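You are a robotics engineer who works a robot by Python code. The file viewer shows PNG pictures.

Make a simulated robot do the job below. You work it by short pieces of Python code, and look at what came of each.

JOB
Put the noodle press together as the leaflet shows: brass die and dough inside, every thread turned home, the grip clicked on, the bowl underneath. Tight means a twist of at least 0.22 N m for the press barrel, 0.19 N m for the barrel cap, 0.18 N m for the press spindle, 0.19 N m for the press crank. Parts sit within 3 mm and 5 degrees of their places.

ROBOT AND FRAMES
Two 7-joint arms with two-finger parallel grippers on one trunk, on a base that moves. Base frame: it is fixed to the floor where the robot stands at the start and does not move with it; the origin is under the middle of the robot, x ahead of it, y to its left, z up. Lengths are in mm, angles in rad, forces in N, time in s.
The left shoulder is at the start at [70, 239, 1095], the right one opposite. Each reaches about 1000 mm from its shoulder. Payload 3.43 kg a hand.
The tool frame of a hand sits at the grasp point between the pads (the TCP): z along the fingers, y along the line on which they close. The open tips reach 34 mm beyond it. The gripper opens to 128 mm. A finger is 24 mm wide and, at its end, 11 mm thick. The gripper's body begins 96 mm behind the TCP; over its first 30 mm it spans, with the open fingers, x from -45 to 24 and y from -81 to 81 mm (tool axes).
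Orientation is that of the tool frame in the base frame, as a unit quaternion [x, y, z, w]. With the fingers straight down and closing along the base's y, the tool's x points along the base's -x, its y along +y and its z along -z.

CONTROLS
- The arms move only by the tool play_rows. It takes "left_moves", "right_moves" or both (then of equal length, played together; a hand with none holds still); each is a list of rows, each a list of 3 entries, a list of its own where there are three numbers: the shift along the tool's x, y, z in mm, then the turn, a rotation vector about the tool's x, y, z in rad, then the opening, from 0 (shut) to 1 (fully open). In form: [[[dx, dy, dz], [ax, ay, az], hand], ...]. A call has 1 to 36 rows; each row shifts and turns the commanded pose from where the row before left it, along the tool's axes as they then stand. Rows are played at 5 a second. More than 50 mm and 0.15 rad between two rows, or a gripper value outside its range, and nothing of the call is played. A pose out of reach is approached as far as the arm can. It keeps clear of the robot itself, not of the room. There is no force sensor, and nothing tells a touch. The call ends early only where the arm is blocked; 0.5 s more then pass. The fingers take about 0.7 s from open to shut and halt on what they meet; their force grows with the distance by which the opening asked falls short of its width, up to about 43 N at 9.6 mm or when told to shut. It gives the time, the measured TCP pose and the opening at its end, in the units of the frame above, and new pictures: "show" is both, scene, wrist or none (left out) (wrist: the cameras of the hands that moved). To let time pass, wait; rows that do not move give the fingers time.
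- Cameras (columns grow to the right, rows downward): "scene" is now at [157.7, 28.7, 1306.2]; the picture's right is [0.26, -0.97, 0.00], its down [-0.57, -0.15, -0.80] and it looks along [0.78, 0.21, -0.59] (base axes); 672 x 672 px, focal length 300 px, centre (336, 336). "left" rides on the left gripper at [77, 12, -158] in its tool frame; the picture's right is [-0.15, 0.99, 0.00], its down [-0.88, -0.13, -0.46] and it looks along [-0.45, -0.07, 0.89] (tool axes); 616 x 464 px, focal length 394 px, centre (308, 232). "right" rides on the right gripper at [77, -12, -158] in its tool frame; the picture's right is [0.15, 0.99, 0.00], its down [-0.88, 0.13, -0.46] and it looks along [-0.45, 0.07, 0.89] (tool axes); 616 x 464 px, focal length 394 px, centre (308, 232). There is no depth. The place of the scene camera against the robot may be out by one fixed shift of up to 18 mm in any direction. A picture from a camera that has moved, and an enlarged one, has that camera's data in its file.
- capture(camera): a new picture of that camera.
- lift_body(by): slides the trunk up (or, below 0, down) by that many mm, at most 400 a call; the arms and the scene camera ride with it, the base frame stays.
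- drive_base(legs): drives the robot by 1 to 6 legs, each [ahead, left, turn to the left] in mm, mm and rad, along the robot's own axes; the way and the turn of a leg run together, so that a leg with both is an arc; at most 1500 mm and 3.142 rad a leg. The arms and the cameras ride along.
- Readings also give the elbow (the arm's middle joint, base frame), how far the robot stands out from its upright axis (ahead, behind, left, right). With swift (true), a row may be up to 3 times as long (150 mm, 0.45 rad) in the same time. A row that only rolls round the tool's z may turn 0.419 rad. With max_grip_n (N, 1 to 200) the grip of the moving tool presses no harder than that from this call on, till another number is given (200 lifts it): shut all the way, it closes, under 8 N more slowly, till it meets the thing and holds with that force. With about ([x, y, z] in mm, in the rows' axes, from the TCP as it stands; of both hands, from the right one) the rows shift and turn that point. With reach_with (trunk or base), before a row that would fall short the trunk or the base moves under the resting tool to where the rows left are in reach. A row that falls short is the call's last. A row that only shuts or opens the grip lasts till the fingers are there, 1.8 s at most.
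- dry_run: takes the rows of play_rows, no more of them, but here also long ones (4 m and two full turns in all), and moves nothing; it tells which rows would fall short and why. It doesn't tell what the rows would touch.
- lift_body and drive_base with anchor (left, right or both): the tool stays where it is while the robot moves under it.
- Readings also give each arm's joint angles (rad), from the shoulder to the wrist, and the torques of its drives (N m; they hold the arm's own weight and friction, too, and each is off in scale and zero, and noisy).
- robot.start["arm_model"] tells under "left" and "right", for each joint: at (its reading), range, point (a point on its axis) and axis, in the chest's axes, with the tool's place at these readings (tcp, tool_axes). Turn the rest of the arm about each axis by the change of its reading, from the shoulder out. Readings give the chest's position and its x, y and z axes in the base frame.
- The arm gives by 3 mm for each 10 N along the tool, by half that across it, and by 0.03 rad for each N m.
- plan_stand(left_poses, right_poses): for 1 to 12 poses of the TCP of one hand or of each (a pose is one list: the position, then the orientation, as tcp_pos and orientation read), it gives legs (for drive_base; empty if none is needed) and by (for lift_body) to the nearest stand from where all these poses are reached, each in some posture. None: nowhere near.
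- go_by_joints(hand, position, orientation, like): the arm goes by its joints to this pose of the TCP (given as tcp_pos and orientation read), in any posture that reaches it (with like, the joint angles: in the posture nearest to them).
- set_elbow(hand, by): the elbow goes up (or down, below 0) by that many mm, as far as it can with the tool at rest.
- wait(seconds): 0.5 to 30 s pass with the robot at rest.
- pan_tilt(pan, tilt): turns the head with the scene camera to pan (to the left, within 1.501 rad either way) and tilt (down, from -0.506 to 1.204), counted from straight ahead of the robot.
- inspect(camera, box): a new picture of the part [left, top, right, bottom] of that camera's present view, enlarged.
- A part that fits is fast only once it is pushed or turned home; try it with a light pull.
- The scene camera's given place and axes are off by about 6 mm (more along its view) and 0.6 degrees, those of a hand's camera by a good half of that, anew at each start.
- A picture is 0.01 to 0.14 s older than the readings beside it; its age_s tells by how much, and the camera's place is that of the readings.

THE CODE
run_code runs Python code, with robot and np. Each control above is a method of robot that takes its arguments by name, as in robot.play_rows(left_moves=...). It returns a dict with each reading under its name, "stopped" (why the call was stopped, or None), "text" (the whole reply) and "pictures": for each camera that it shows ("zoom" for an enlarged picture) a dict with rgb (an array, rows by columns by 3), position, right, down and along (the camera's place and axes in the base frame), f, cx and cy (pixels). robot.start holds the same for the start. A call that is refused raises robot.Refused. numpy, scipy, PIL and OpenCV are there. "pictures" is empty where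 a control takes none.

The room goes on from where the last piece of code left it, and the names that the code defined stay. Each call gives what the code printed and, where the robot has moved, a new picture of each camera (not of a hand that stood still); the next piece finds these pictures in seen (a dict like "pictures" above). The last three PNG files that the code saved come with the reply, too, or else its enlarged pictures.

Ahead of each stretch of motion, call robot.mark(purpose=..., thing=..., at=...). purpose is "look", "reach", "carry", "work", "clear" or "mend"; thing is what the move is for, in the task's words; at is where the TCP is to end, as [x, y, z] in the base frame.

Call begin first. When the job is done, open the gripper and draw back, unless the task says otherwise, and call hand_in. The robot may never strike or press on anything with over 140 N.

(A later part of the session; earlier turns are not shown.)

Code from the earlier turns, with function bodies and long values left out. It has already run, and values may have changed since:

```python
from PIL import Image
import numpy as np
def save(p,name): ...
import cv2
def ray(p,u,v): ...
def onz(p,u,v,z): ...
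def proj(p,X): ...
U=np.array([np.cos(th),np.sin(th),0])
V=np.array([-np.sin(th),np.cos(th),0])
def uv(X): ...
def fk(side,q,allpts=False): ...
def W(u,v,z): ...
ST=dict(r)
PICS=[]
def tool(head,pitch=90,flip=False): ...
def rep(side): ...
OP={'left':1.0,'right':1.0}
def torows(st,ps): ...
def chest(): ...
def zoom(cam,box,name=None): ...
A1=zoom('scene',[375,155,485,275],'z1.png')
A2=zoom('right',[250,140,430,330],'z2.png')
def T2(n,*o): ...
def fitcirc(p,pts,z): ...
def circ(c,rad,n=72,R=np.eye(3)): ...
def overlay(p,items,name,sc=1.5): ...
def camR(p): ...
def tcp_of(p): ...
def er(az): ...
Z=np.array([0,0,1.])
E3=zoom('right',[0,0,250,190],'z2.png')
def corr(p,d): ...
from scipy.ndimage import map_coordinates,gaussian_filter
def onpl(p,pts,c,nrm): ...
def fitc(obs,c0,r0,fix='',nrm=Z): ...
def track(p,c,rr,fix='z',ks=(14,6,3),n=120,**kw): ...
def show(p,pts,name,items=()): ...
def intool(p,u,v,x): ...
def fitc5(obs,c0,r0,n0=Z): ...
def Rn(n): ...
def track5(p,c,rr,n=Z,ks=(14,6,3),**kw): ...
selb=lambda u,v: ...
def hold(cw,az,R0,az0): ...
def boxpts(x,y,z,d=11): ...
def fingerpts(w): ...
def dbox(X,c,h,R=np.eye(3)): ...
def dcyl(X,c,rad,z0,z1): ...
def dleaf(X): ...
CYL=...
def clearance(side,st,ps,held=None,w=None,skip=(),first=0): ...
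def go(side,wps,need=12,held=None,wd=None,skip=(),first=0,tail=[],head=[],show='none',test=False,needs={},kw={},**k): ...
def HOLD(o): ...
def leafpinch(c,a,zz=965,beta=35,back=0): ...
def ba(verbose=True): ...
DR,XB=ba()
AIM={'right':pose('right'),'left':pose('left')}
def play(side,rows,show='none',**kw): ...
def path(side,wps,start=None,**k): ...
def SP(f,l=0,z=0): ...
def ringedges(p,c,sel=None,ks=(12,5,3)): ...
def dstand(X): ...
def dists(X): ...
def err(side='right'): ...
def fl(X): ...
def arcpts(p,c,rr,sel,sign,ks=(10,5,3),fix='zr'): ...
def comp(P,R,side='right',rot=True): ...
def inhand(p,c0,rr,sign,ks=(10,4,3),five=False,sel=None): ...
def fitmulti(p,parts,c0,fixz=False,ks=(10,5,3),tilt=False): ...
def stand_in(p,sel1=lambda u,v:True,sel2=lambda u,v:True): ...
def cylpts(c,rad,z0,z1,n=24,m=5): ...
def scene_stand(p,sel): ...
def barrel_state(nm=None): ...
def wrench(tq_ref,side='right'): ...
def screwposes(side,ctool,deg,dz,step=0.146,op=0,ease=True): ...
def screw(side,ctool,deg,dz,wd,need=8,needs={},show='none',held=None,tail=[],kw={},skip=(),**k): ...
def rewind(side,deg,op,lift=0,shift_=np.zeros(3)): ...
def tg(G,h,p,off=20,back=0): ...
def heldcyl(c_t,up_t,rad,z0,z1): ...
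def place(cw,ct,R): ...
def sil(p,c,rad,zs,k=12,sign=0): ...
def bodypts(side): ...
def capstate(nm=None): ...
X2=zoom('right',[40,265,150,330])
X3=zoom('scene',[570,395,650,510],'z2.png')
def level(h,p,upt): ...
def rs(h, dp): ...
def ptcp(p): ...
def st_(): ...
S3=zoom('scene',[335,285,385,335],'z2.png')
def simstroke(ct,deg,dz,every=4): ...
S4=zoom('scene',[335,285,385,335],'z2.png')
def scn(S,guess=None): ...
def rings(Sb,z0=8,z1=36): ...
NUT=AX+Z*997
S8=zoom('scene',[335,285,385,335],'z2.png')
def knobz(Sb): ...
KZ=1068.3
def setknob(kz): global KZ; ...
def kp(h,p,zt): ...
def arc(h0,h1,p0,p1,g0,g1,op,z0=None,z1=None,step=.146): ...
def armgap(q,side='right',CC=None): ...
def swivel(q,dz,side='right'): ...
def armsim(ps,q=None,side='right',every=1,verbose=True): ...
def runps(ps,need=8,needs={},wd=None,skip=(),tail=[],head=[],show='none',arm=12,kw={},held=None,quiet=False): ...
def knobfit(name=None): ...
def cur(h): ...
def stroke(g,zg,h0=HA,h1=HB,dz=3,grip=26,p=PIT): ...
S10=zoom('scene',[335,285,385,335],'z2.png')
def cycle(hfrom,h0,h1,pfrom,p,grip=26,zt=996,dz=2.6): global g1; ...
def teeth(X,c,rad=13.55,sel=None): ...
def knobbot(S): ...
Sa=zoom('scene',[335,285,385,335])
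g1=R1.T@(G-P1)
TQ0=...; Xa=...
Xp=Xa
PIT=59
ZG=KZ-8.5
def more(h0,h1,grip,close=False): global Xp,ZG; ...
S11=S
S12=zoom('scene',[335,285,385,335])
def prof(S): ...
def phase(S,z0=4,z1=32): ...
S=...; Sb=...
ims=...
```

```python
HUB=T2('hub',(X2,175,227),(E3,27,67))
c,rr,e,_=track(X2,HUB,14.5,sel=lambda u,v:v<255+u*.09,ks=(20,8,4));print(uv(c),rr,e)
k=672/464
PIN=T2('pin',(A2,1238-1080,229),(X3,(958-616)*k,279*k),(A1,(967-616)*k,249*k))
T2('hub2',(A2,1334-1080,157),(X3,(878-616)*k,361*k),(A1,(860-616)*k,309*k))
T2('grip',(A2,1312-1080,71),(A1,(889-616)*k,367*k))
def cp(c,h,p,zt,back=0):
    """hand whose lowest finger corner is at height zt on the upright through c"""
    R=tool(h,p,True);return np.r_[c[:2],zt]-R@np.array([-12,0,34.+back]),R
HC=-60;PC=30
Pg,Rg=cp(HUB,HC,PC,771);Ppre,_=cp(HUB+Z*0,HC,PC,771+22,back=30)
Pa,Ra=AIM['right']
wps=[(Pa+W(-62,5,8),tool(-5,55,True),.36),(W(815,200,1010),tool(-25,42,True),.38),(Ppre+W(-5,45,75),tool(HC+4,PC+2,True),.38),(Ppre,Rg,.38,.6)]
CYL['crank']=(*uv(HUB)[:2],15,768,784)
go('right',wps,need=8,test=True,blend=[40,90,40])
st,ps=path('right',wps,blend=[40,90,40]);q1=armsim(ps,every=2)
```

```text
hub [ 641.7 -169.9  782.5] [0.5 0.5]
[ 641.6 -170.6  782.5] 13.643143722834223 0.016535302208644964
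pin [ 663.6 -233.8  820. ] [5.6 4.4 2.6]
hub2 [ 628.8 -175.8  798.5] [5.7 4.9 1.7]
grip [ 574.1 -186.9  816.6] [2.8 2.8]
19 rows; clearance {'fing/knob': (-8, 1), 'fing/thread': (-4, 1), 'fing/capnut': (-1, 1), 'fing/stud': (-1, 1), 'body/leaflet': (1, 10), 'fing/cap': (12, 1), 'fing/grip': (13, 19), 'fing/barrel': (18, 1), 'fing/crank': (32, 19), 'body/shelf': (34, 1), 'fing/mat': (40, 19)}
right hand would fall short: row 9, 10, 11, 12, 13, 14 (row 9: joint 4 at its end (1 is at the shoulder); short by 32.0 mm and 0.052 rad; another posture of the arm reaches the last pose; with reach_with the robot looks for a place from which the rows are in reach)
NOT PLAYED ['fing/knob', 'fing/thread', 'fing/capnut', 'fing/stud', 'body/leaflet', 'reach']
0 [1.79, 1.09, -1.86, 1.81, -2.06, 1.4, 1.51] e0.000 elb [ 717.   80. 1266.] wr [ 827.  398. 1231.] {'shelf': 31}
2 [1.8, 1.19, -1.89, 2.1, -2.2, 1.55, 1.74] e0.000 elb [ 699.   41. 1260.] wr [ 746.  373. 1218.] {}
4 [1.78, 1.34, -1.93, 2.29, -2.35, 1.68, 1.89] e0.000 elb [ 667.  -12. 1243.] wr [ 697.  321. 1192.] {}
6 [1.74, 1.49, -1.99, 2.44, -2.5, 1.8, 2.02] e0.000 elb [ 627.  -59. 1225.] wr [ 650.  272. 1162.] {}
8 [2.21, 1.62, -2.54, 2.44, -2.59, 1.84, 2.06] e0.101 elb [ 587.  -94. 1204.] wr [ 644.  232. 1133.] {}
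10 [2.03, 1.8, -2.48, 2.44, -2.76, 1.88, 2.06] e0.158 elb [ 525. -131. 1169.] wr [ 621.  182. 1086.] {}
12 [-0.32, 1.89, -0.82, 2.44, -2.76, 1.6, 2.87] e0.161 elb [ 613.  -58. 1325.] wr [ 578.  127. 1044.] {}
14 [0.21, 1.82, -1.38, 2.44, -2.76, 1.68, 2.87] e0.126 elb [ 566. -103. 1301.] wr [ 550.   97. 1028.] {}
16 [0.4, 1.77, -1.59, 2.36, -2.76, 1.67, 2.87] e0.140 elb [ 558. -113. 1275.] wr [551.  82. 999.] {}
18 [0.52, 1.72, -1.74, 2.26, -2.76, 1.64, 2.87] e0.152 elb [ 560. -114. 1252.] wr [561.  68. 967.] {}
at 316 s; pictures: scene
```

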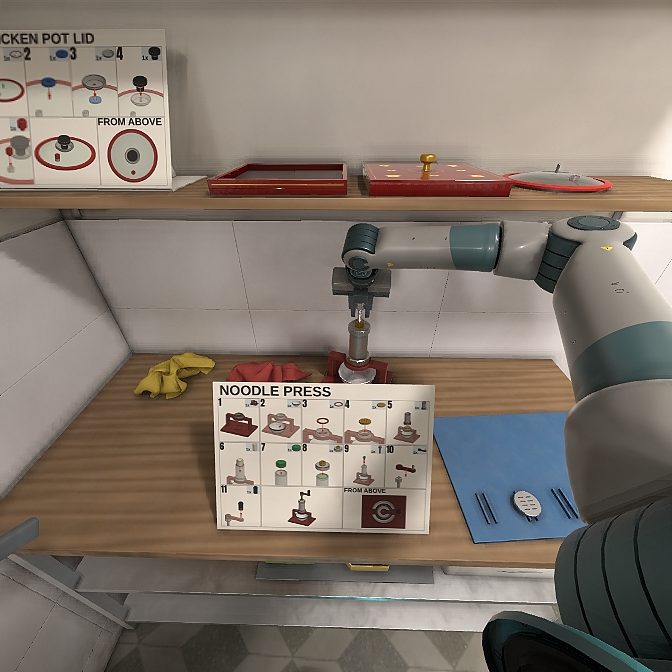

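```python
C,CR=chest();print('shoulder',uv(C+CR@fk('right',ST['right_joint angles'],True)[2][1]))
def trial(h,p=30,c=HUB,zt=771):
    Pg,Rg=cp(c,h,p,zt);Ppre,_=cp(c,h,p,zt+22,back=30)
    wps=[(Pa+W(-50,5,8),tool(-3,57,True),.36),(W(880,200,1010),tool(25,45,True),.38),(Ppre+W(60,50,85),tool(h+(40-h)*.3,p+5,True),.38),(Ppre,Rg,.38,.6),(Pg,Rg,.38,.4)]
    st,ps=path('right',wps,blend=[40,90,40,10]);print('h',h,len(ps),{n:(round(d),i) for n,(d,i) in clearance('right',st,ps,first=3).items() if d<25})
    q1=armsim(ps,every=100);print(armsim.mn['leaflet'],armsim.mn['table'],robot.dry_run(right_moves=torows(st,ps))['text'][:300])
for h in(-40,-30,-20,0,20,40,60,88): trial(h)
```

```text
shoulder [ 321.1  242.4 1227.7]
h -40 23 {'fing/grip': (-4, 23), 'fing/mat': (3, 23), 'fing/table': (8, 23), 'fing/crank': (9, 23), 'fing/thread': (9, 3), 'fing/capnut': (13, 3), 'fing/cap': (15, 3), 'fing/knob': (17, 3), 'fing/barrel': (23, 3)}
0 [1.79, 1.1, -1.85, 1.81, -2.05, 1.39, 1.49] e0.000 elb [ 716.   78. 1266.] wr [ 828.  396. 1233.] {'shelf': 29}
22 [1.84, 2.53, -2.25, 2.11, -2.83, 0.99, 1.42] e0.337 elb [ 224. -162. 1119.] wr [ 528.  -73. 1001.] {}
118.38528106916263 186.9542173237918 right hand would fall short: row 14, 15, 16, 17, 18, 19, 20 (row 14: joint 2, 5 at its end (1 is at the shoulder); short by 32.0 mm and 0.07 rad; another posture of the arm reaches the last pose; with reach_with the robot looks for a place from which the rows are in reach)
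h -30 23 {'fing/grip': (-9, 23), 'fing/mat': (3, 23), 'fing/table': (8, 23), 'fing/thread': (9, 3), 'fing/crank': (9, 23), 'fing/capnut': (13, 3), 'fing/cap': (15, 3), 'fing/knob': (16, 3), 'fing/barrel': (23, 3)}
0 [1.79, 1.1, -1.85, 1.81, -2.05, 1.39, 1.48] e0.000 elb [ 716.   79. 1266.] wr [ 828.  396. 1233.] {'shelf': 29}
22 [1.72, 2.47, -2.27, 2.05, -2.83, 0.76, 1.41] e0.352 elb [ 239. -174. 1160.] wr [525. -97. 995.] {}
118.11794151290883 181.8450924745914 right hand would fall short: row 14, 15, 16, 17, 18, 19, 20 (row 14: joint 2, 5 at its end (1 is at the shoulder); short by 9.0 mm and 0.017 rad; another posture of the arm reaches the last pose; with reach_with the robot looks for a place from which the rows are in reach)
h -20 22 {'fing/grip': (-8, 22), 'fing/mat': (3, 22), 'fing/table': (8, 22), 'fing/crank': (9, 22), 'fing/thread': (10, 3), 'fing/capnut': (14, 3), 'fing/cap': (16, 3), 'fing/knob': (17, 3), 'fing/barrel': (23, 3)}
0 [1.79, 1.1, -1.85, 1.81, -2.05, 1.39, 1.49] e0.000 elb [ 716.   78. 1266.] wr [ 828.  396. 1233.] {'shelf': 29}
21 [1.7, 2.51, -2.3, 1.95, -2.83, 0.45, 1.24] e0.317 elb [ 223. -171. 1163.] wr [ 503. -137.  977.] {}
118.71928152834215 163.38872783914877 right hand would fall short: row 14, 15, 16, 17, 18, 19 (row 14: joint 2, 5 at its end (1 is at the shoulder); short by 19.0 mm and 0.035 rad; another posture of the arm reaches the last pose; with reach_with the robot looks for a place from which the rows are in reach)
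h 0 23 {'fing/mat': (3, 23), 'fing/grip': (5, 22), 'fing/table': (8, 23), 'fing/thread': (9, 3), 'fing/crank': (9, 23), 'fing/capnut': (13, 3), 'fing/cap': (15, 3), 'fing/knob': (16, 3), 'fing/pin': (17, 23), 'fing/barrel': (23, 3)}
0 [1.79, 1.1, -1.85, 1.81, -2.05, 1.39, 1.48] e0.000 elb [ 716.   79. 1266.] wr [ 828.  396. 1233.] {'shelf': 29}
22 [1.63, 2.54, -2.53, 1.82, -1.62, -0.36, -0.25] e0.000 elb [ 203. -168. 1181.] wr [ 414. -170.  916.] {}
118.21708502164859 133.61035211852192 every row is in reach
h 20 23 {'fing/grip': (-1, 22), 'fing/mat': (3, 23), 'fing/table': (8, 23), 'fing/thread': (9, 3), 'fing/crank': (9, 23), 'fing/capnut': (13, 3), 'fing/cap': (15, 3), 'fing/knob': (16, 3), 'fing/pin': (18, 23), 'fing/barrel': (23, 3)}
0 [1.79, 1.1, -1.85, 1.81, -2.05, 1.39, 1.48] e0.000 elb [ 716.   79. 1266.] wr [ 828.  396. 1233.] {'shelf': 29}
22 [1.64, 2.49, -2.49, 1.57, 0.41, 0.54, -2.44] e0.000 elb [ 225. -173. 1177.] wr [ 428. -248.  916.] {}
118.44898256678604 125.03713806466936 every row is in reach
h 40 23 {'fing/grip': (-8, 23), 'fing/mat': (3, 23), 'fing/table': (8, 23), 'fing/crank': (9, 23), 'fing/thread': (9, 3), 'fing/capnut': (13, 3), 'fing/pin': (15, 23), 'fing/cap': (15, 3), 'fing/knob': (17, 3), 'fing/barrel': (23, 3)}
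0 [1.79, 1.1, -1.85, 1.81, -2.05, 1.39, 1.49] e0.000 elb [ 716.   78. 1266.] wr [ 828.  396. 1233.] {'shelf': 29}
22 [1.87, 2.5, -2.32, 1.27, -0.36, 0.97, -1.98] e0.000 elb [ 237. -162. 1110.] wr [ 467. -316.  916.] {}
118.6701792665352 105.83346172894113 every row is in reach
h 60 23 {'fing/grip': (0, 22), 'fing/pin': (3, 23), 'fing/mat': (3, 23), 'fing/table': (8, 23), 'fing/crank': (9, 23), 'fing/thread': (10, 3), 'fing/capnut': (13, 3), 'fing/cap': (16, 3), 'fing/knob': (17, 3), 'fing/barrel': (23, 3)}
0 [1.79, 1.1, -1.85, 1.81, -2.05, 1.39, 1.49] e0.000 elb [ 716.   78. 1266.] wr [ 828.  396. 1233.] {'shelf': 29}
22 [2.19, 2.44, -2.08, 0.92, -0.88, 1.55, -1.94] e0.000 elb [ 306. -142. 1035.] wr [ 528. -367.  916.] {}
118.80910415363454 115.25788678927691 every row is in reach
h 88 23 {'fing/pin': (-8, 23), 'fing/mat': (3, 23), 'fing/table': (8, 23), 'fing/crank': (9, 23), 'fing/thread': (9, 3), 'fing/capnut': (13, 3), 'fing/cap': (15, 3), 'fing/knob': (17, 3), 'fing/grip': (17, 23), 'fing/barrel': (23, 3)}
0 [1.79, 1.1, -1.85, 1.81, -2.05, 1.39, 1.49] e0.000 elb [ 716.   78. 1266.] wr [ 828.  396. 1233.] {'shelf': 29}
22 [2.33, 2.12, -2.48, 0.49, -0.84, 1.89, -2.39] e0.054 elb [ 440. -138. 1067.] wr [ 624. -384.  926.] {}
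118.79558722520807 137.34026976216077 right hand would fall short: row 20 (row 20: joint 3, 6 at its end (1 is at the shoulder); short by 17.0 mm and 0.035 rad; the last pose is in reach with the trunk moved by -50.0 mm; with reach_with the robot looks for a place from which the rows are in reach)
at 316 s; pictures: scene
```

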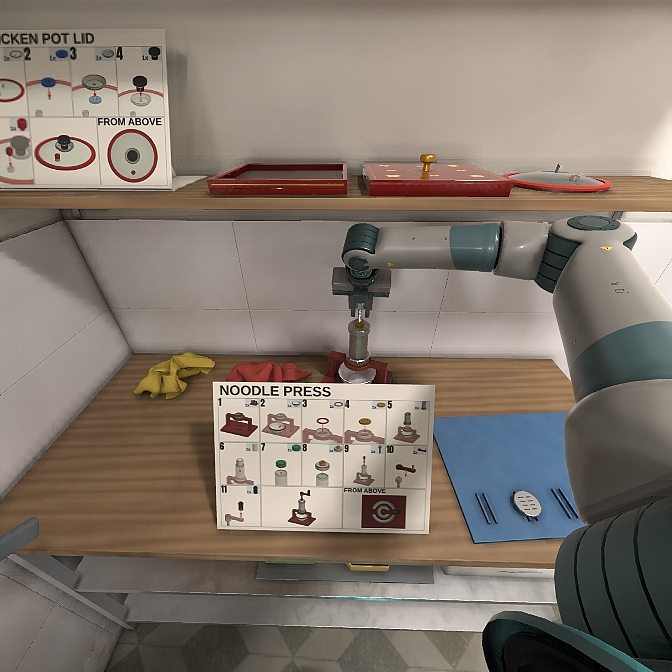

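```python
PIN=HUB+er(-61.5)*68;PIN[2]=815;print(uv(PIN))
CYL['pin']=(*uv(PIN)[:2],4,768,820);CYL['boss']=(*uv(PIN)[:2],13,768,778)
def cp(c,h,p,zt,back=0,deep=10):
    """hand whose lowest finger corner is at height zt, deep mm beyond the upright through c"""
    R=tool(h,p,True);return np.r_[c[:2],zt]+er(h)*deep-R@np.array([-12,0,34.+back]),R
HC=40;PC=27
Pg,Rg=cp(PIN,HC,PC,781);Ppre,_=cp(PIN,HC,PC,781+8,back=55)
Pa,Ra=AIM['right']
OP['right']=.36
wps=[(Pa+W(-52,5,6),tool(-3,57,True),.36,.8),(W(880,190,1010),tool(25,45,True),.34),(Ppre+W(45,35,95),tool(HC+3,PC+5,True),.3),(Ppre,Rg,.3,.6)]
st,ps=path('right',wps,blend=[35,90,50]);armsim(ps,every=3)
robot.mark(purpose='reach',thing='press crank',at=Ppre.tolist())
r=runps(ps,need=7,head=[HOLD(.36)],kw=dict(max_grip_n=200))
if r:
    X14=corr(zoom('right',[100,60,400,290],'z1.png'),DR);S13=zoom('scene',[585,430,665,510],'z2.png')
else: OP['right']=0
```

```text
[ 674.1 -229.7  815. ]
0 [1.78, 1.09, -1.85, 1.79, -2.05, 1.39, 1.48] e0.000 elb [ 717.   80. 1266.] wr [ 832.  396. 1232.] {'shelf': 30}
3 [1.81, 1.44, -1.89, 2.12, -2.23, 1.24, 1.29] e0.000 elb [ 642.  -43. 1238.] wr [ 758.  274. 1209.] {}
6 [1.78, 1.88, -1.89, 2.17, -2.16, 0.83, 0.68] e0.000 elb [ 490. -151. 1196.] wr [ 716.   99. 1172.] {}
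9 [1.63, 2.19, -1.85, 2.09, -1.73, 0.54, 0.03] e0.000 elb [ 362. -185. 1204.] wr [ 660.  -39. 1140.] {}
12 [1.79, 2.42, -1.88, 1.85, -1.12, 0.72, -0.85] e0.000 elb [ 268. -177. 1153.] wr [ 603. -175. 1108.] {}
15 [1.94, 2.51, -1.82, 1.46, -0.91, 1.13, -1.33] e0.000 elb [ 246. -162. 1104.] wr [ 548. -311. 1075.] {}
18 [2.05, 2.5, -1.84, 1.09, -0.86, 1.37, -1.62] e0.000 elb [ 261. -153. 1070.] wr [ 497. -387. 1010.] {}
21 [2.15, 2.5, -1.89, 0.88, -0.85, 1.45, -1.78] e0.000 elb [ 275. -141. 1040.] wr [ 464. -406.  947.] {}
22 rows; clearance {'fing/thread': (6, 3), 'fing/knob': (8, 2), 'fing/capnut': (9, 2), 'fing/cap': (11, 1), 'fing/barrel': (17, 1), 'fing/stud': (19, 1)} arm {'shelf': 30}
NOT PLAYED ['fing/thread']
at 316 s; pictures: scene
```

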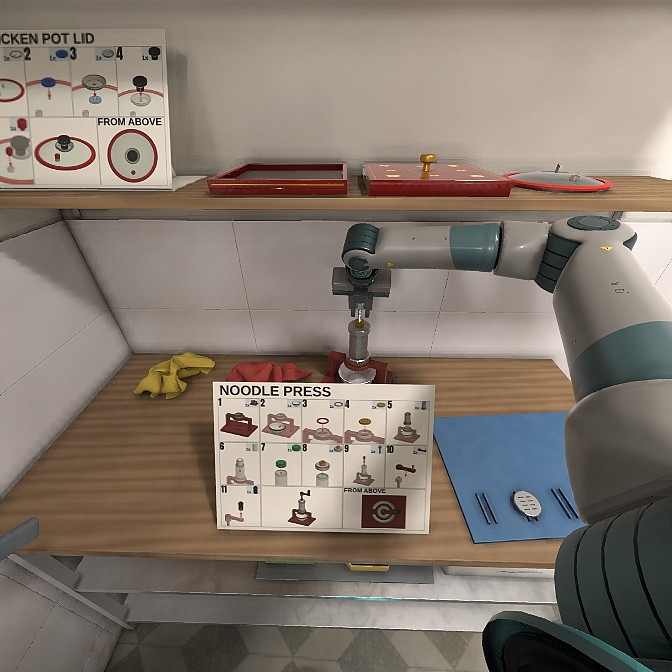

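```python
tg_=[W(464,-406,947),W(464,-406,850),W(540,-450,900)]
cands=[]
for i,p in enumerate(PICS):
    if p['rgb'].shape[0]<460: continue
    d=tg_[0]-p['position']
    if d@p['along']<150: continue
    u,v=proj(p,tg_[0])
    if 20<u<p['rgb'].shape[1]-20 and 20<v<(290 if p.get('cam')!='scene' else 650): cands.append(i);print(i,p.get('cam'),uv(p['position']),u,v,p['f'])
p=robot.start['pictures']['scene'];print(proj(p,np.array(tg_)))
overlay(p,[np.array(tg_)],'z1.png',1)
if cands: overlay(PICS[cands[0]],[np.array(tg_)],'z2.png',1);overlay(PICS[cands[-1]],[np.array(tg_)],'z3.png',1)
```

```text
0 scene [ 128.9  -85.7 1439.1] 326.982515455322 394.96885036936266 300.4
[[633.3 424.9]
 [598.3 462.3]
 [612.6 407.1]]
at 316 s; pictures: z1.png, z2.png, z3.png
```

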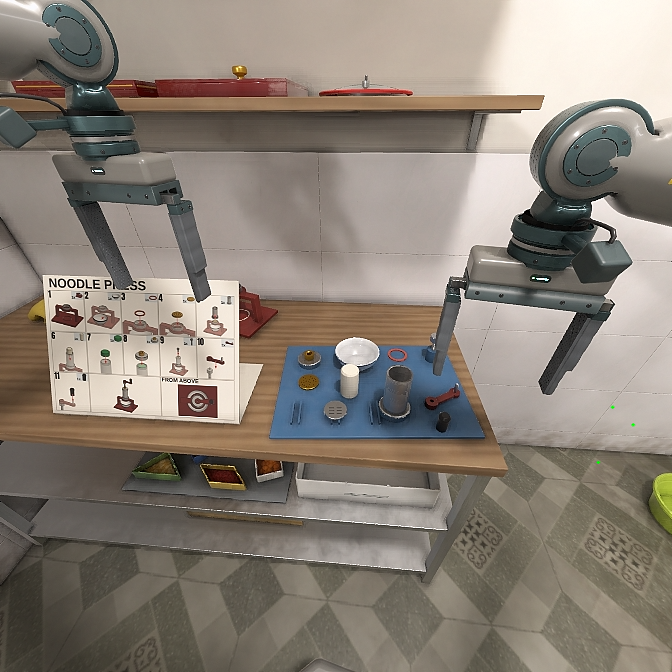

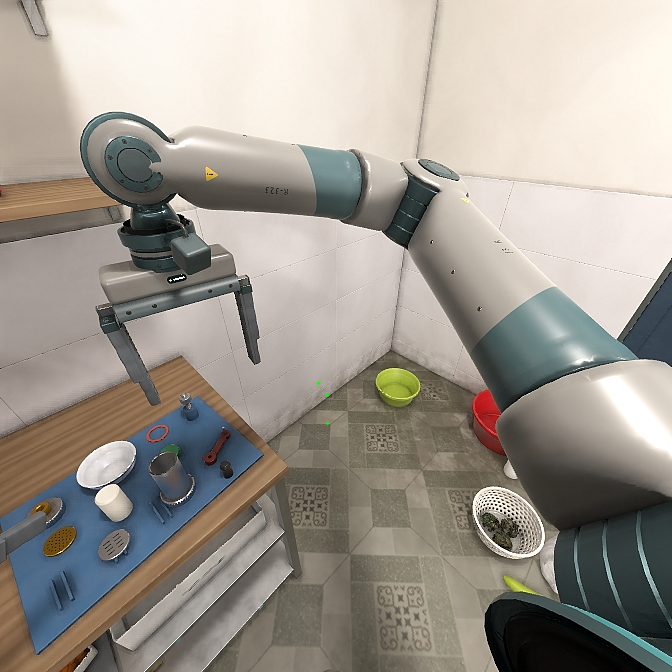

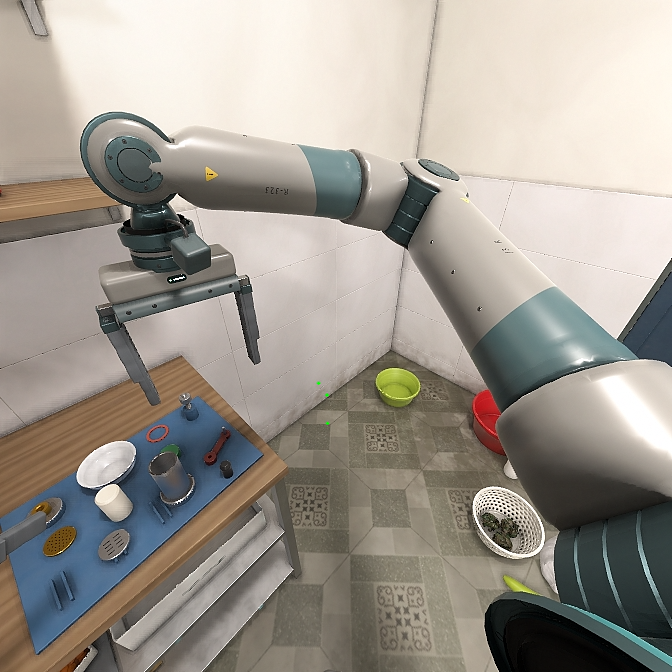

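```python
OP['right']=.36
wps=[(Pa+W(-85,7,8),tool(-3,57,True),.36,.8),(W(860,190,1010),tool(25,45,True),.34),(Ppre+W(45,35,95),tool(HC+3,PC+5,True),.3),(Ppre,Rg,.3,.6)]
st,ps=path('right',wps,blend=[40,90,50])
robot.mark(purpose='reach',thing='press crank',at=Ppre.tolist())
r=runps(ps,need=7,head=[HOLD(.36)],kw=dict(max_grip_n=200))
if r:
    X14=corr(zoom('right',[100,60,400,290],'z1.png'),DR);S13=zoom('scene',[585,430,665,510],'z2.png')
else: OP['right']=0
```

```text
23 rows; clearance {'fing/knob': (9, 1), 'fing/capnut': (10, 1), 'fing/cap': (11, 1), 'fing/thread': (17, 2), 'fing/barrel': (17, 1), 'fing/stud': (19, 1)} arm {'shelf': 30}
   at [ 624.1 -269.2  840.6] err [-1.2  1.5  0.6] rot err [-0.0054, -0.0054, -0.0056] w 38.8 elbow z 1036.2 q [2.14, 2.52, -1.878, 0.918, -0.848, 1.435, -1.773] tq [-15.92, -12.43, 7.24, 3.12, 0.9, 0.21, 0.05] t 321.7
at 322 s; pictures: scene, right, z1.png, z2.png
```

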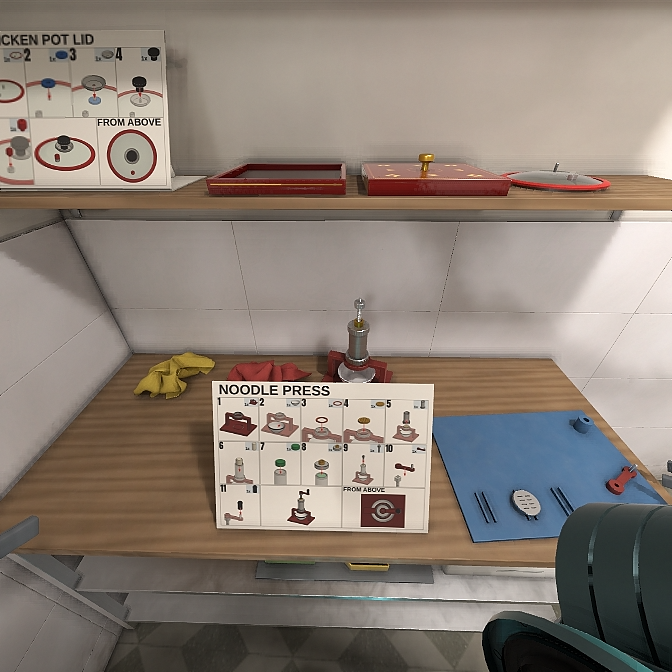

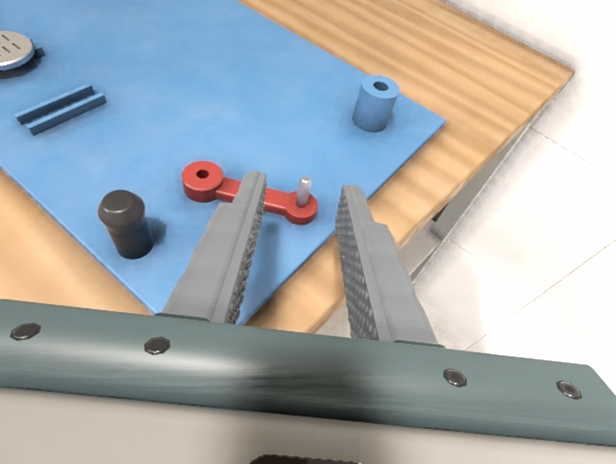

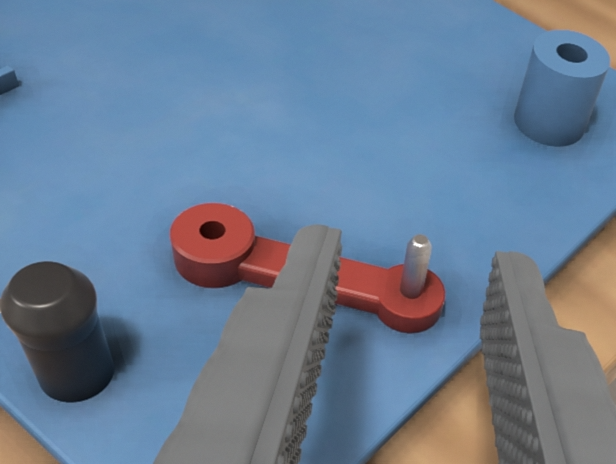

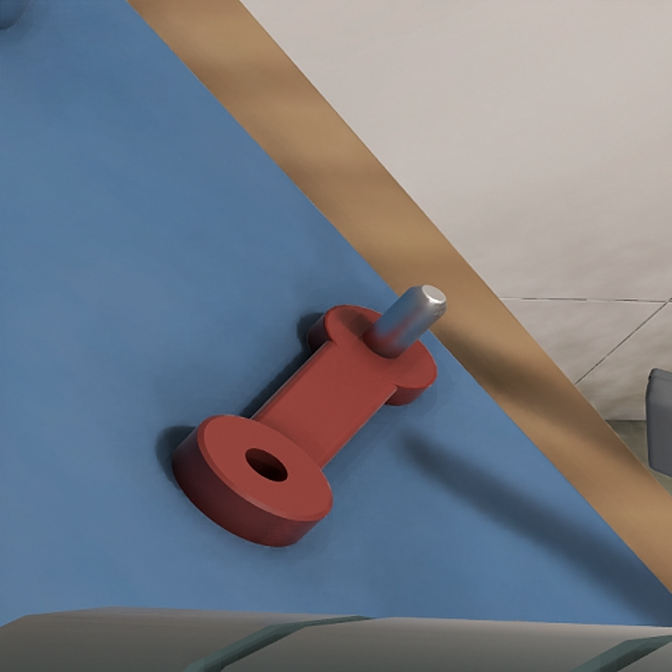

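```python
X15=corr(zoom('right',[172,135,332,255],'z1.png'),DR);X16=corr(zoom('right',[70,175,190,265],'z2.png'),DR)
S14=zoom('scene',[335,285,385,335],'z3.png')
```

```text
at 322 s; pictures: z1.png, z2.png, z3.png
```

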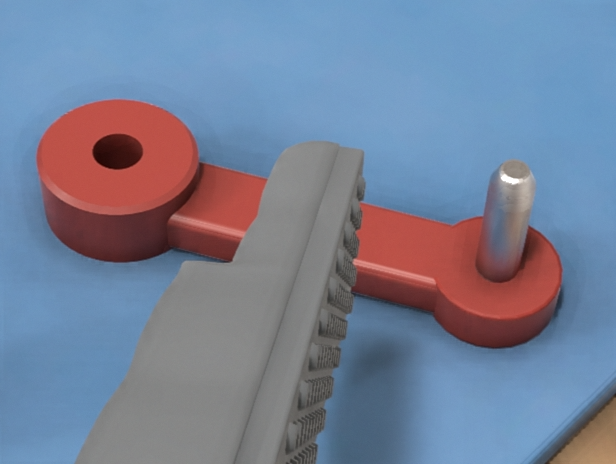

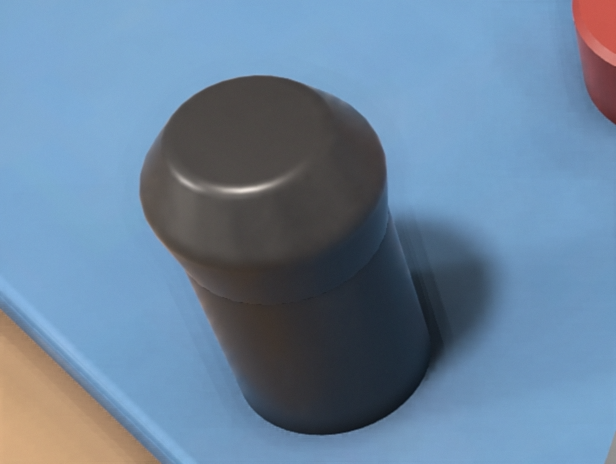

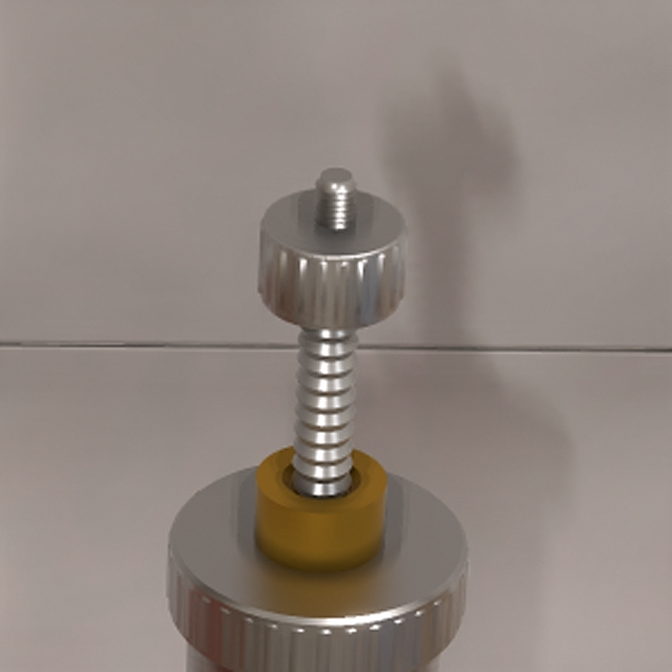

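```python
def zon(p,u,v,c):
    o,d=ray(p,u,v);h=d[:2]/np.linalg.norm(d[:2]);t=((c[:2]-o[:2])@h)/np.linalg.norm(d[:2]);X=o+d*t;return X,float(np.cross(np.r_[h,0],X-np.r_[c[:2],X[2]])[2])
hb,hr,e=fitcirc(X15,[(49,222),(58,240),(78,254),(100,260.5),(125,262),(150,258),(168,250)],768);print('hub bottom',uv(hb),hr,e)
hb,hr,e,pe=track(X15,hb,hr,ks=(4,3),sel=lambda u,v:v>215 and u<165);print(uv(hb),hr,e)
X,l=zon(X15,118,151,hb);print('hub top',uv(X),l)
for z in(781,782.5,784):
    c,rr,e,_=track(X15,onz(X15,118,151,z),4.2,ks=(5,3));print(z,uv(c),rr,e)
bb,br,e=fitcirc(X15,[(434,314),(445,331),(465,343),(490,348),(515,346),(538,335),(553,315)],768);print('boss bottom',uv(bb),br,e)
X,l=zon(X15,498,265,bb);print('boss top',uv(X),l);X,l=zon(X15,515,168,bb);print('pin top',uv(X),l)
print('arm',np.linalg.norm(bb-hb),np.degrees(np.arctan2((bb-hb)@V,(bb-hb)@U)))
so,sd=sil(X15,bb,4,[782,788,794,800],k=8);print(so.round(2).tolist())
gb,gr,e=fitcirc(X16,[(244,395),(258,415),(285,429),(320,434.5),(355,431),(390,416),(415,392),(428,365)],768);print('grip bottom',uv(gb),gr,e)
X,l=zon(X16,247,135,gb);print('grip top',uv(X),l)
overlay(X16,[circ(gb,gr)]+[circ(np.r_[gb[:2],z],r_) for z,r_ in((800,11.5),(808,11.5),(X[2],7.5))],'z2.png')
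Sb,e=scn(S14);print('scene bias',uv(Sb['position']-S14['position']))
overlay(Sb,[circ(NUT,13)]+[circ(NUT+Z*z,r_) for z,r_ in((43,13.6),(60,13.2),(71,3))],'z3.png')
```

```text
hub bottom [ 640.8 -168.2  768. ] 13.439398785351976 0.10595127690939023
[ 641.5 -167.9  768. ] 13.999630711274282 0.004283997118314176
hub top [ 641.5 -167.9  782.2] -0.03586645371564401
781 [ 642.1 -167.   781. ] 4.36204856015196 0.006898206364996273
782.5 [ 641.3 -168.2  782.5] 4.330441794351466 0.005364743980487141
784 [ 640.5 -169.4  784. ] 4.299190113519023 0.005403943468067052
boss bottom [ 678.3 -228.1  768. ] 11.835557356058773 0.16054034368208503
boss top [ 678.4 -228.1  777.5] -0.10242453162126222
pin top [ 678.2 -227.8  802.8] 0.25547986199313943
arm 70.5677531379114 -58.49582995359277
[[-0.11, 4.0], [-0.07, 4.0], [-0.1, 4.0], [0.49, 3.23]]
grip bottom [ 579.7 -178.9  768. ] 10.936204513573115 0.08706788371010286
grip top [ 579.5 -178.8  810.8] 0.2705887766742681
scene bias [0.1 9.4 0.1]
at 322 s; pictures: z2.png, z3.png
```

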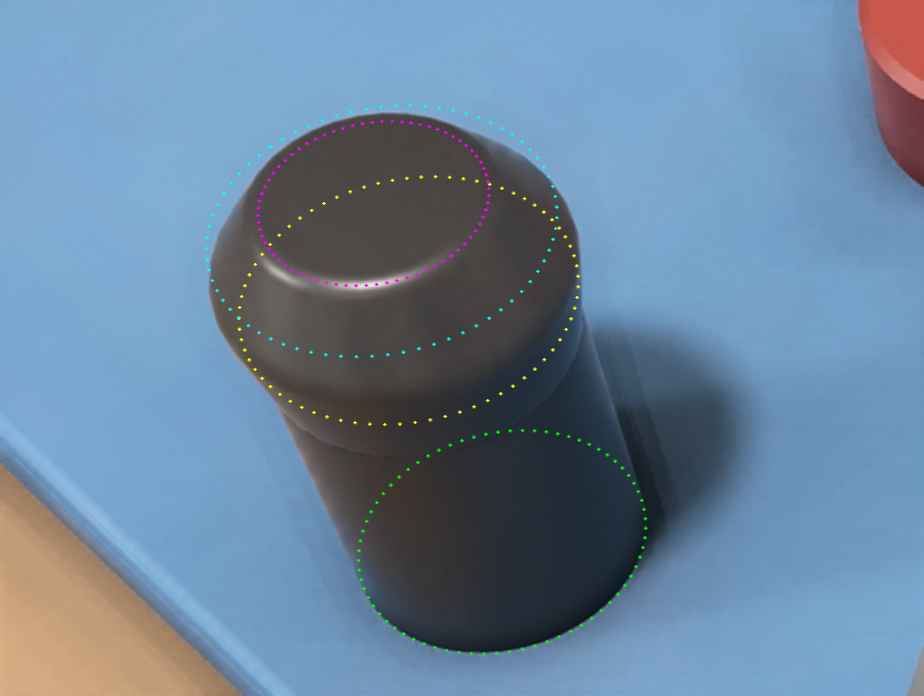

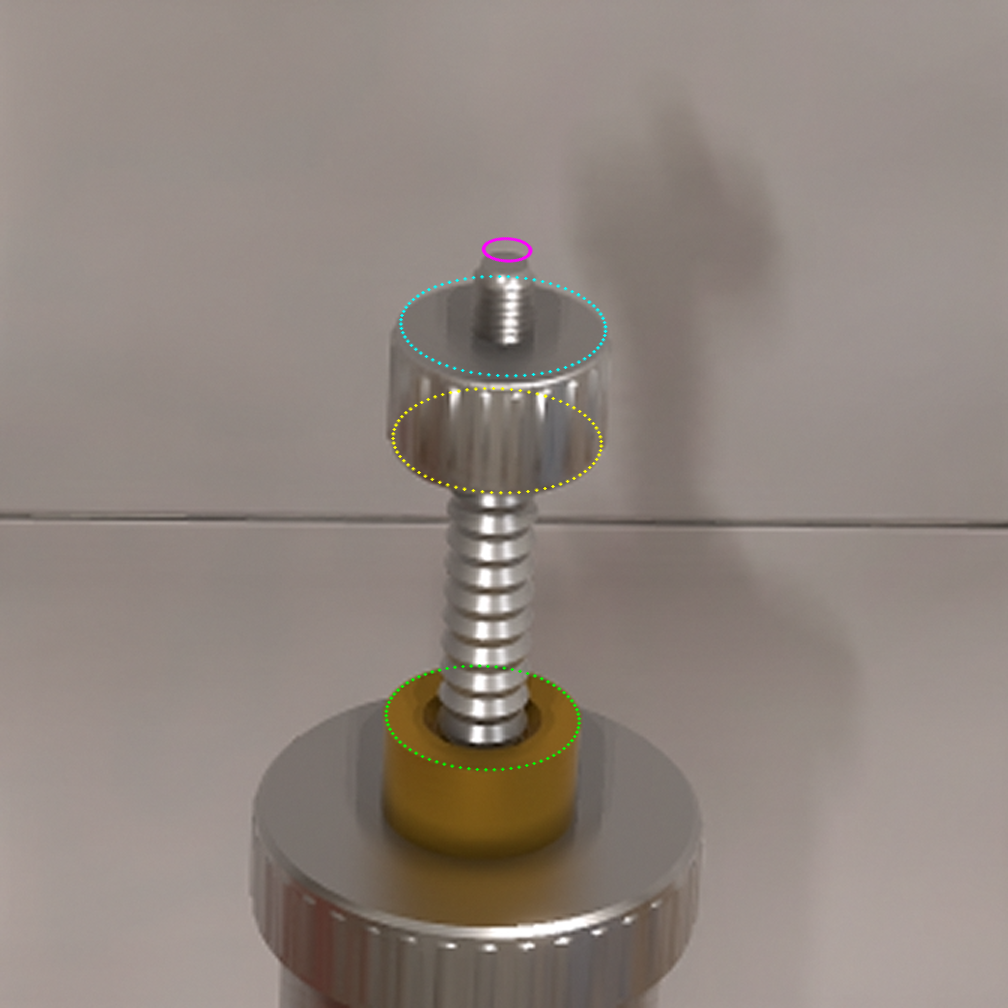

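```python
HUB=hb.copy();PIN=bb.copy();GRIP=gb.copy()
CYL['pin']=(*uv(PIN)[:2],4,768,803);CYL['boss']=(*uv(PIN)[:2],12,768,777.5);CYL['crank']=(*uv(HUB)[:2],14,768,782.3);CYL['grip']=(*uv(GRIP)[:2],12,768,811)
Pg,Rg=cp(PIN,HC,PC,780.3,deep=5);A=comp(Pg,Rg);A0=A[0]-Rg[:,2]*20+Z*2
st,ps=path('right',[(A0,A[1],.25,.5),(A[0],A[1],.2,.25)],blend=10)
robot.mark(purpose='reach',thing='press crank',at=A[0].tolist())
r=runps(ps,need=1.5)
if r:
    Xr=zoom('right',[130,150,350,315]);P,R=tcp_of(Xr);X17=corr(Xr,DR);save(X17,'z1.png');S15=zoom('scene',[595,440,665,510],'z2.png')
    print('err to target',uv(P-Pg),'pin in tool',R.T@(PIN+Z*22-P));overlay(X17,[circ(HUB+Z*14.2,4.3),circ(PIN+Z*34.8,2.5),circ(PIN,11.8)],'z1.png')
```

```text
6 rows; clearance {'fing/boss': (2, 6), 'fing/pin': (7, 6), 'fing/mat': (12, 6), 'fing/table': (17, 6)} arm {}
   at [ 662.4 -238.9  805. ] err [-1.9  3.4 -0.8] rot err [0.0013, -0.0015, -0.0063] w 25.8 elbow z 1012.0 q [2.236, 2.498, -1.963, 0.925, -0.885, 1.361, -1.758] tq [-13.51, -14.08, 7.24, 2.99, 0.76, 0.14, 0.0] t 323.2
err to target [-0.8  1.9 -1.4] pin in tool [-4.7  2.  23.9]
at 323 s; pictures: scene, right, z2.png, z1.png
```

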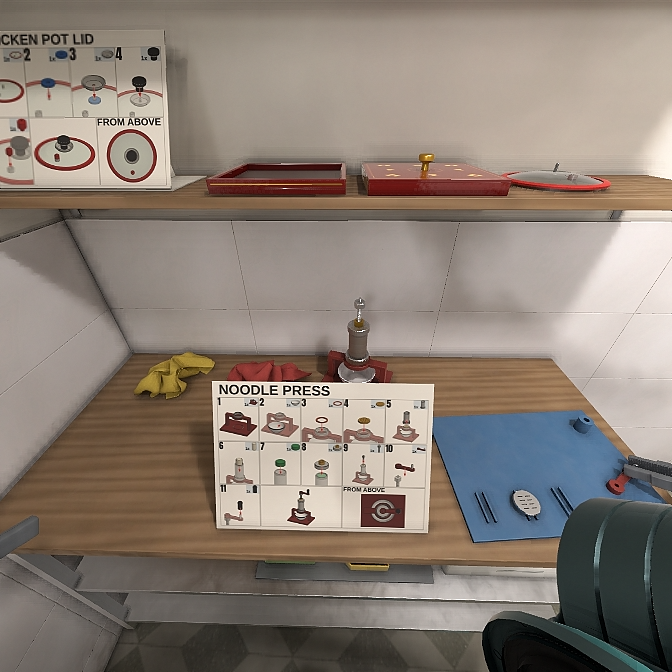

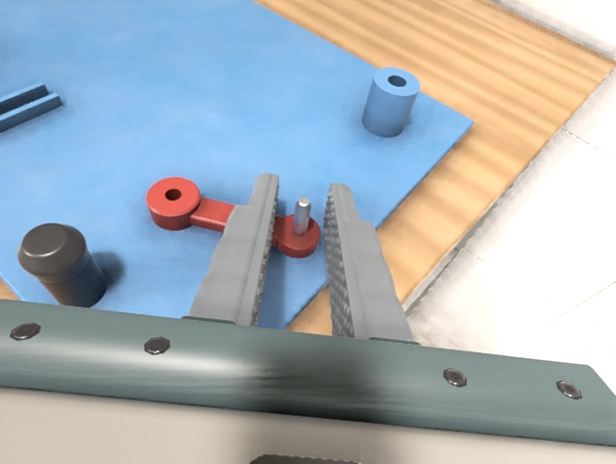

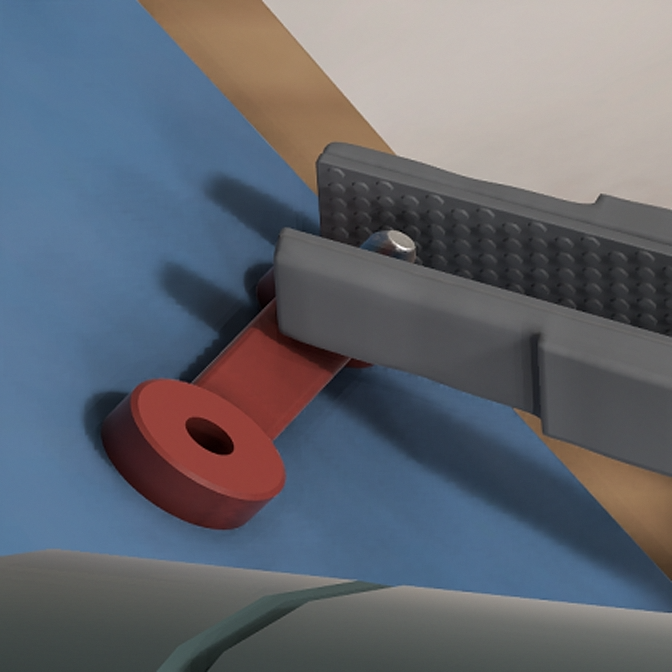

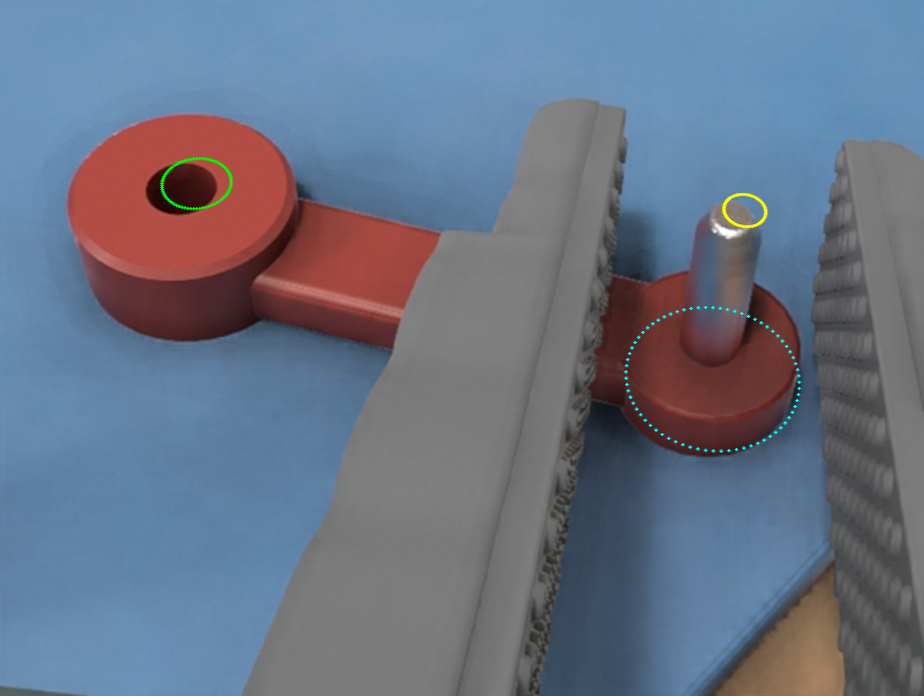

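```python
robot.mark(purpose='reach',thing='press crank',at=AIM['right'][0].tolist())
r=play('right',[HOLD(0)],max_grip_n=200);rep('right')
BOXH=[130,160,250,250]
def hubfit(guess,name=None,tilt=False,nrm=Z):
    Xr=zoom('right',BOXH);P,R=tcp_of(Xr);X=corr(Xr,DR);return X,P,R
X18,P,R=hubfit(None);save(X18,'z1.png');X19=corr(zoom('right',[130,150,350,315],'z2.png'),DR)
```

```text
right uvz [ 662.1 -238.9  805.1] tool z [0.6811, 0.5749, -0.4534] xhead -140.9 w 7.2 elbow [ 291.8 -129.  1012. ] 
   q [2.234, 2.499, -1.963, 0.927, -0.885, 1.36, -1.758] tq [-14.46, -14.16, 7.11, 3.57, 0.88, 0.21, 0.13] t 323.8
at 324 s; pictures: scene, right, z1.png, z2.png
```

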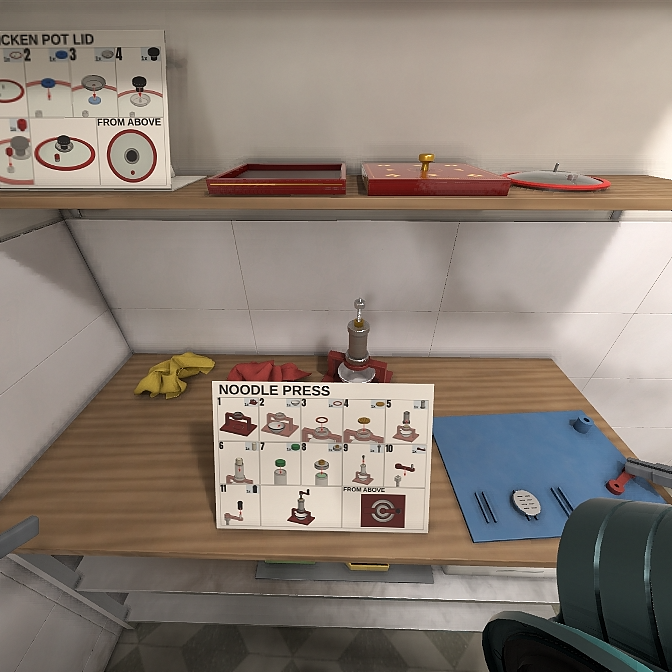

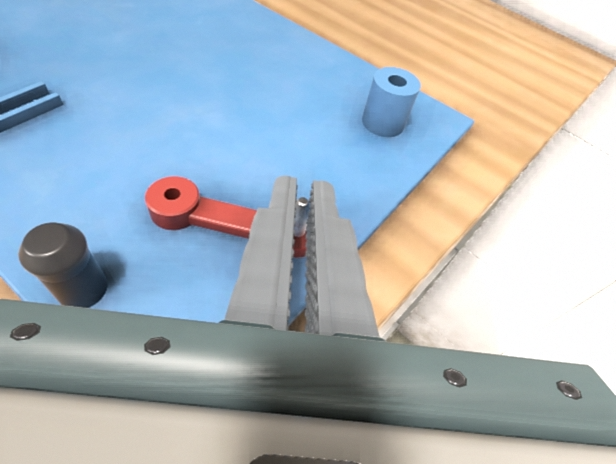

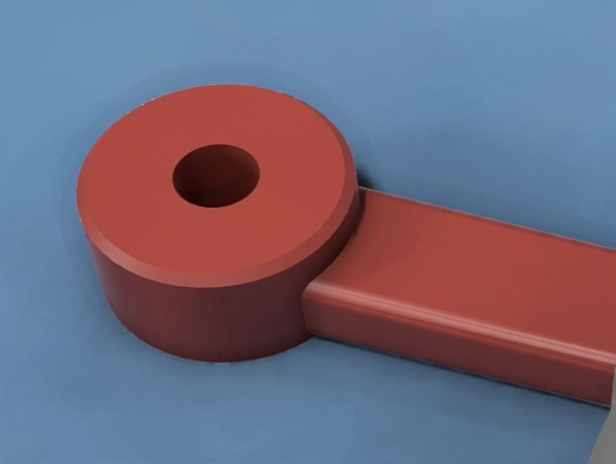

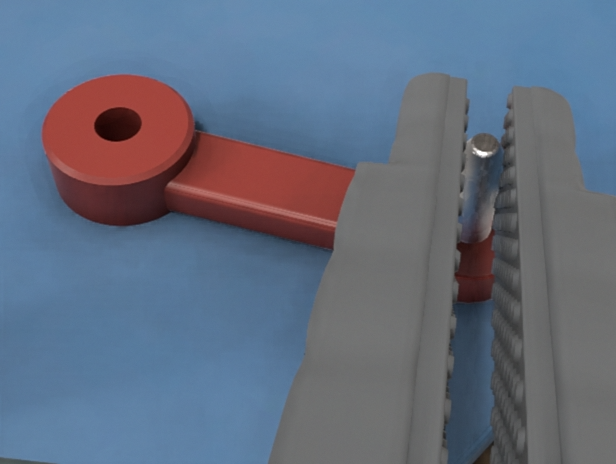

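```python
c,rr,e,pe=track(X18,onz(X18,216,176,782.2),4.3,ks=(5,3));print(uv(c),rr,e)
cb,rb,e,_=track(X18,np.r_[c[:2],768],14,ks=(6,3),sel=lambda u,v:v>290 and u<300);print(uv(cb),rb,e)
pt_=onz(X19,483,146,802.8);print('pin',uv(pt_),np.linalg.norm((pt_-c)[:2]))
HT=R.T@(c-P);UPC=R.T@Z;PT=R.T@(pt_-P);HBT=HT-UPC*14.2;print(HT,HBT,PT,UPC.round(4).tolist())
def heldcrank(): 
    b=PT-UPC*34.8
    return np.vstack([heldcyl(HBT,UPC,14,0,14.2),heldcyl(b,UPC,12,0,9.5),heldcyl((b+HBT)/2,UPC,9,0,9.5)])
for n in('crank','pin','boss'): CYL.pop(n,None)
Pa,Ra=AIM['right']
st,ps=path('right',[(Pa+W(8,8,55),Ra,0,.45)])
robot.mark(purpose='carry',thing='press crank',at=ps[-1][0].tolist())
r=runps(ps,need=-1,held=heldcrank(),wd=7)
X20,P,R=hubfit(None);save(X20,'z1.png');S16=zoom('scene',[600,425,670,495],'z2.png')
print(proj(X20,P+R@HT))
```

```text
[ 639.  -166.7  782.2] 4.402505061721339 0.011682469478611512
[ 639.  -166.7  768. ] 14.155662479115577 0.01514663829534868
pin [ 675.2 -227.4  802.8] 70.61798240561214
[ -7.9 -70.   36.1] [-20.5 -69.9  42.6] [ 5.9 -0.4 16.6] [0.8913, -0.0072, -0.4534]
5 rows; clearance {'held/mat': (3, 1), 'held/table': (8, 1), 'fing/mat': (14, 1), 'fing/table': (19, 1)} arm {}
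   at [ 671.4 -233.1  860.8] err [-0.9  1.2 -0. ] rot err [-0.0039, -0.0047, -0.0086] w 7.2 elbow z 1035.6 q [2.155, 2.52, -1.881, 1.098, -0.892, 1.319, -1.623] tq [-14.49, -12.97, 10.05, 3.74, 1.29, 0.18, 0.14] t 325.2
[216.5 175.7]
at 325 s; pictures: scene, right, z1.png, z2.png
```

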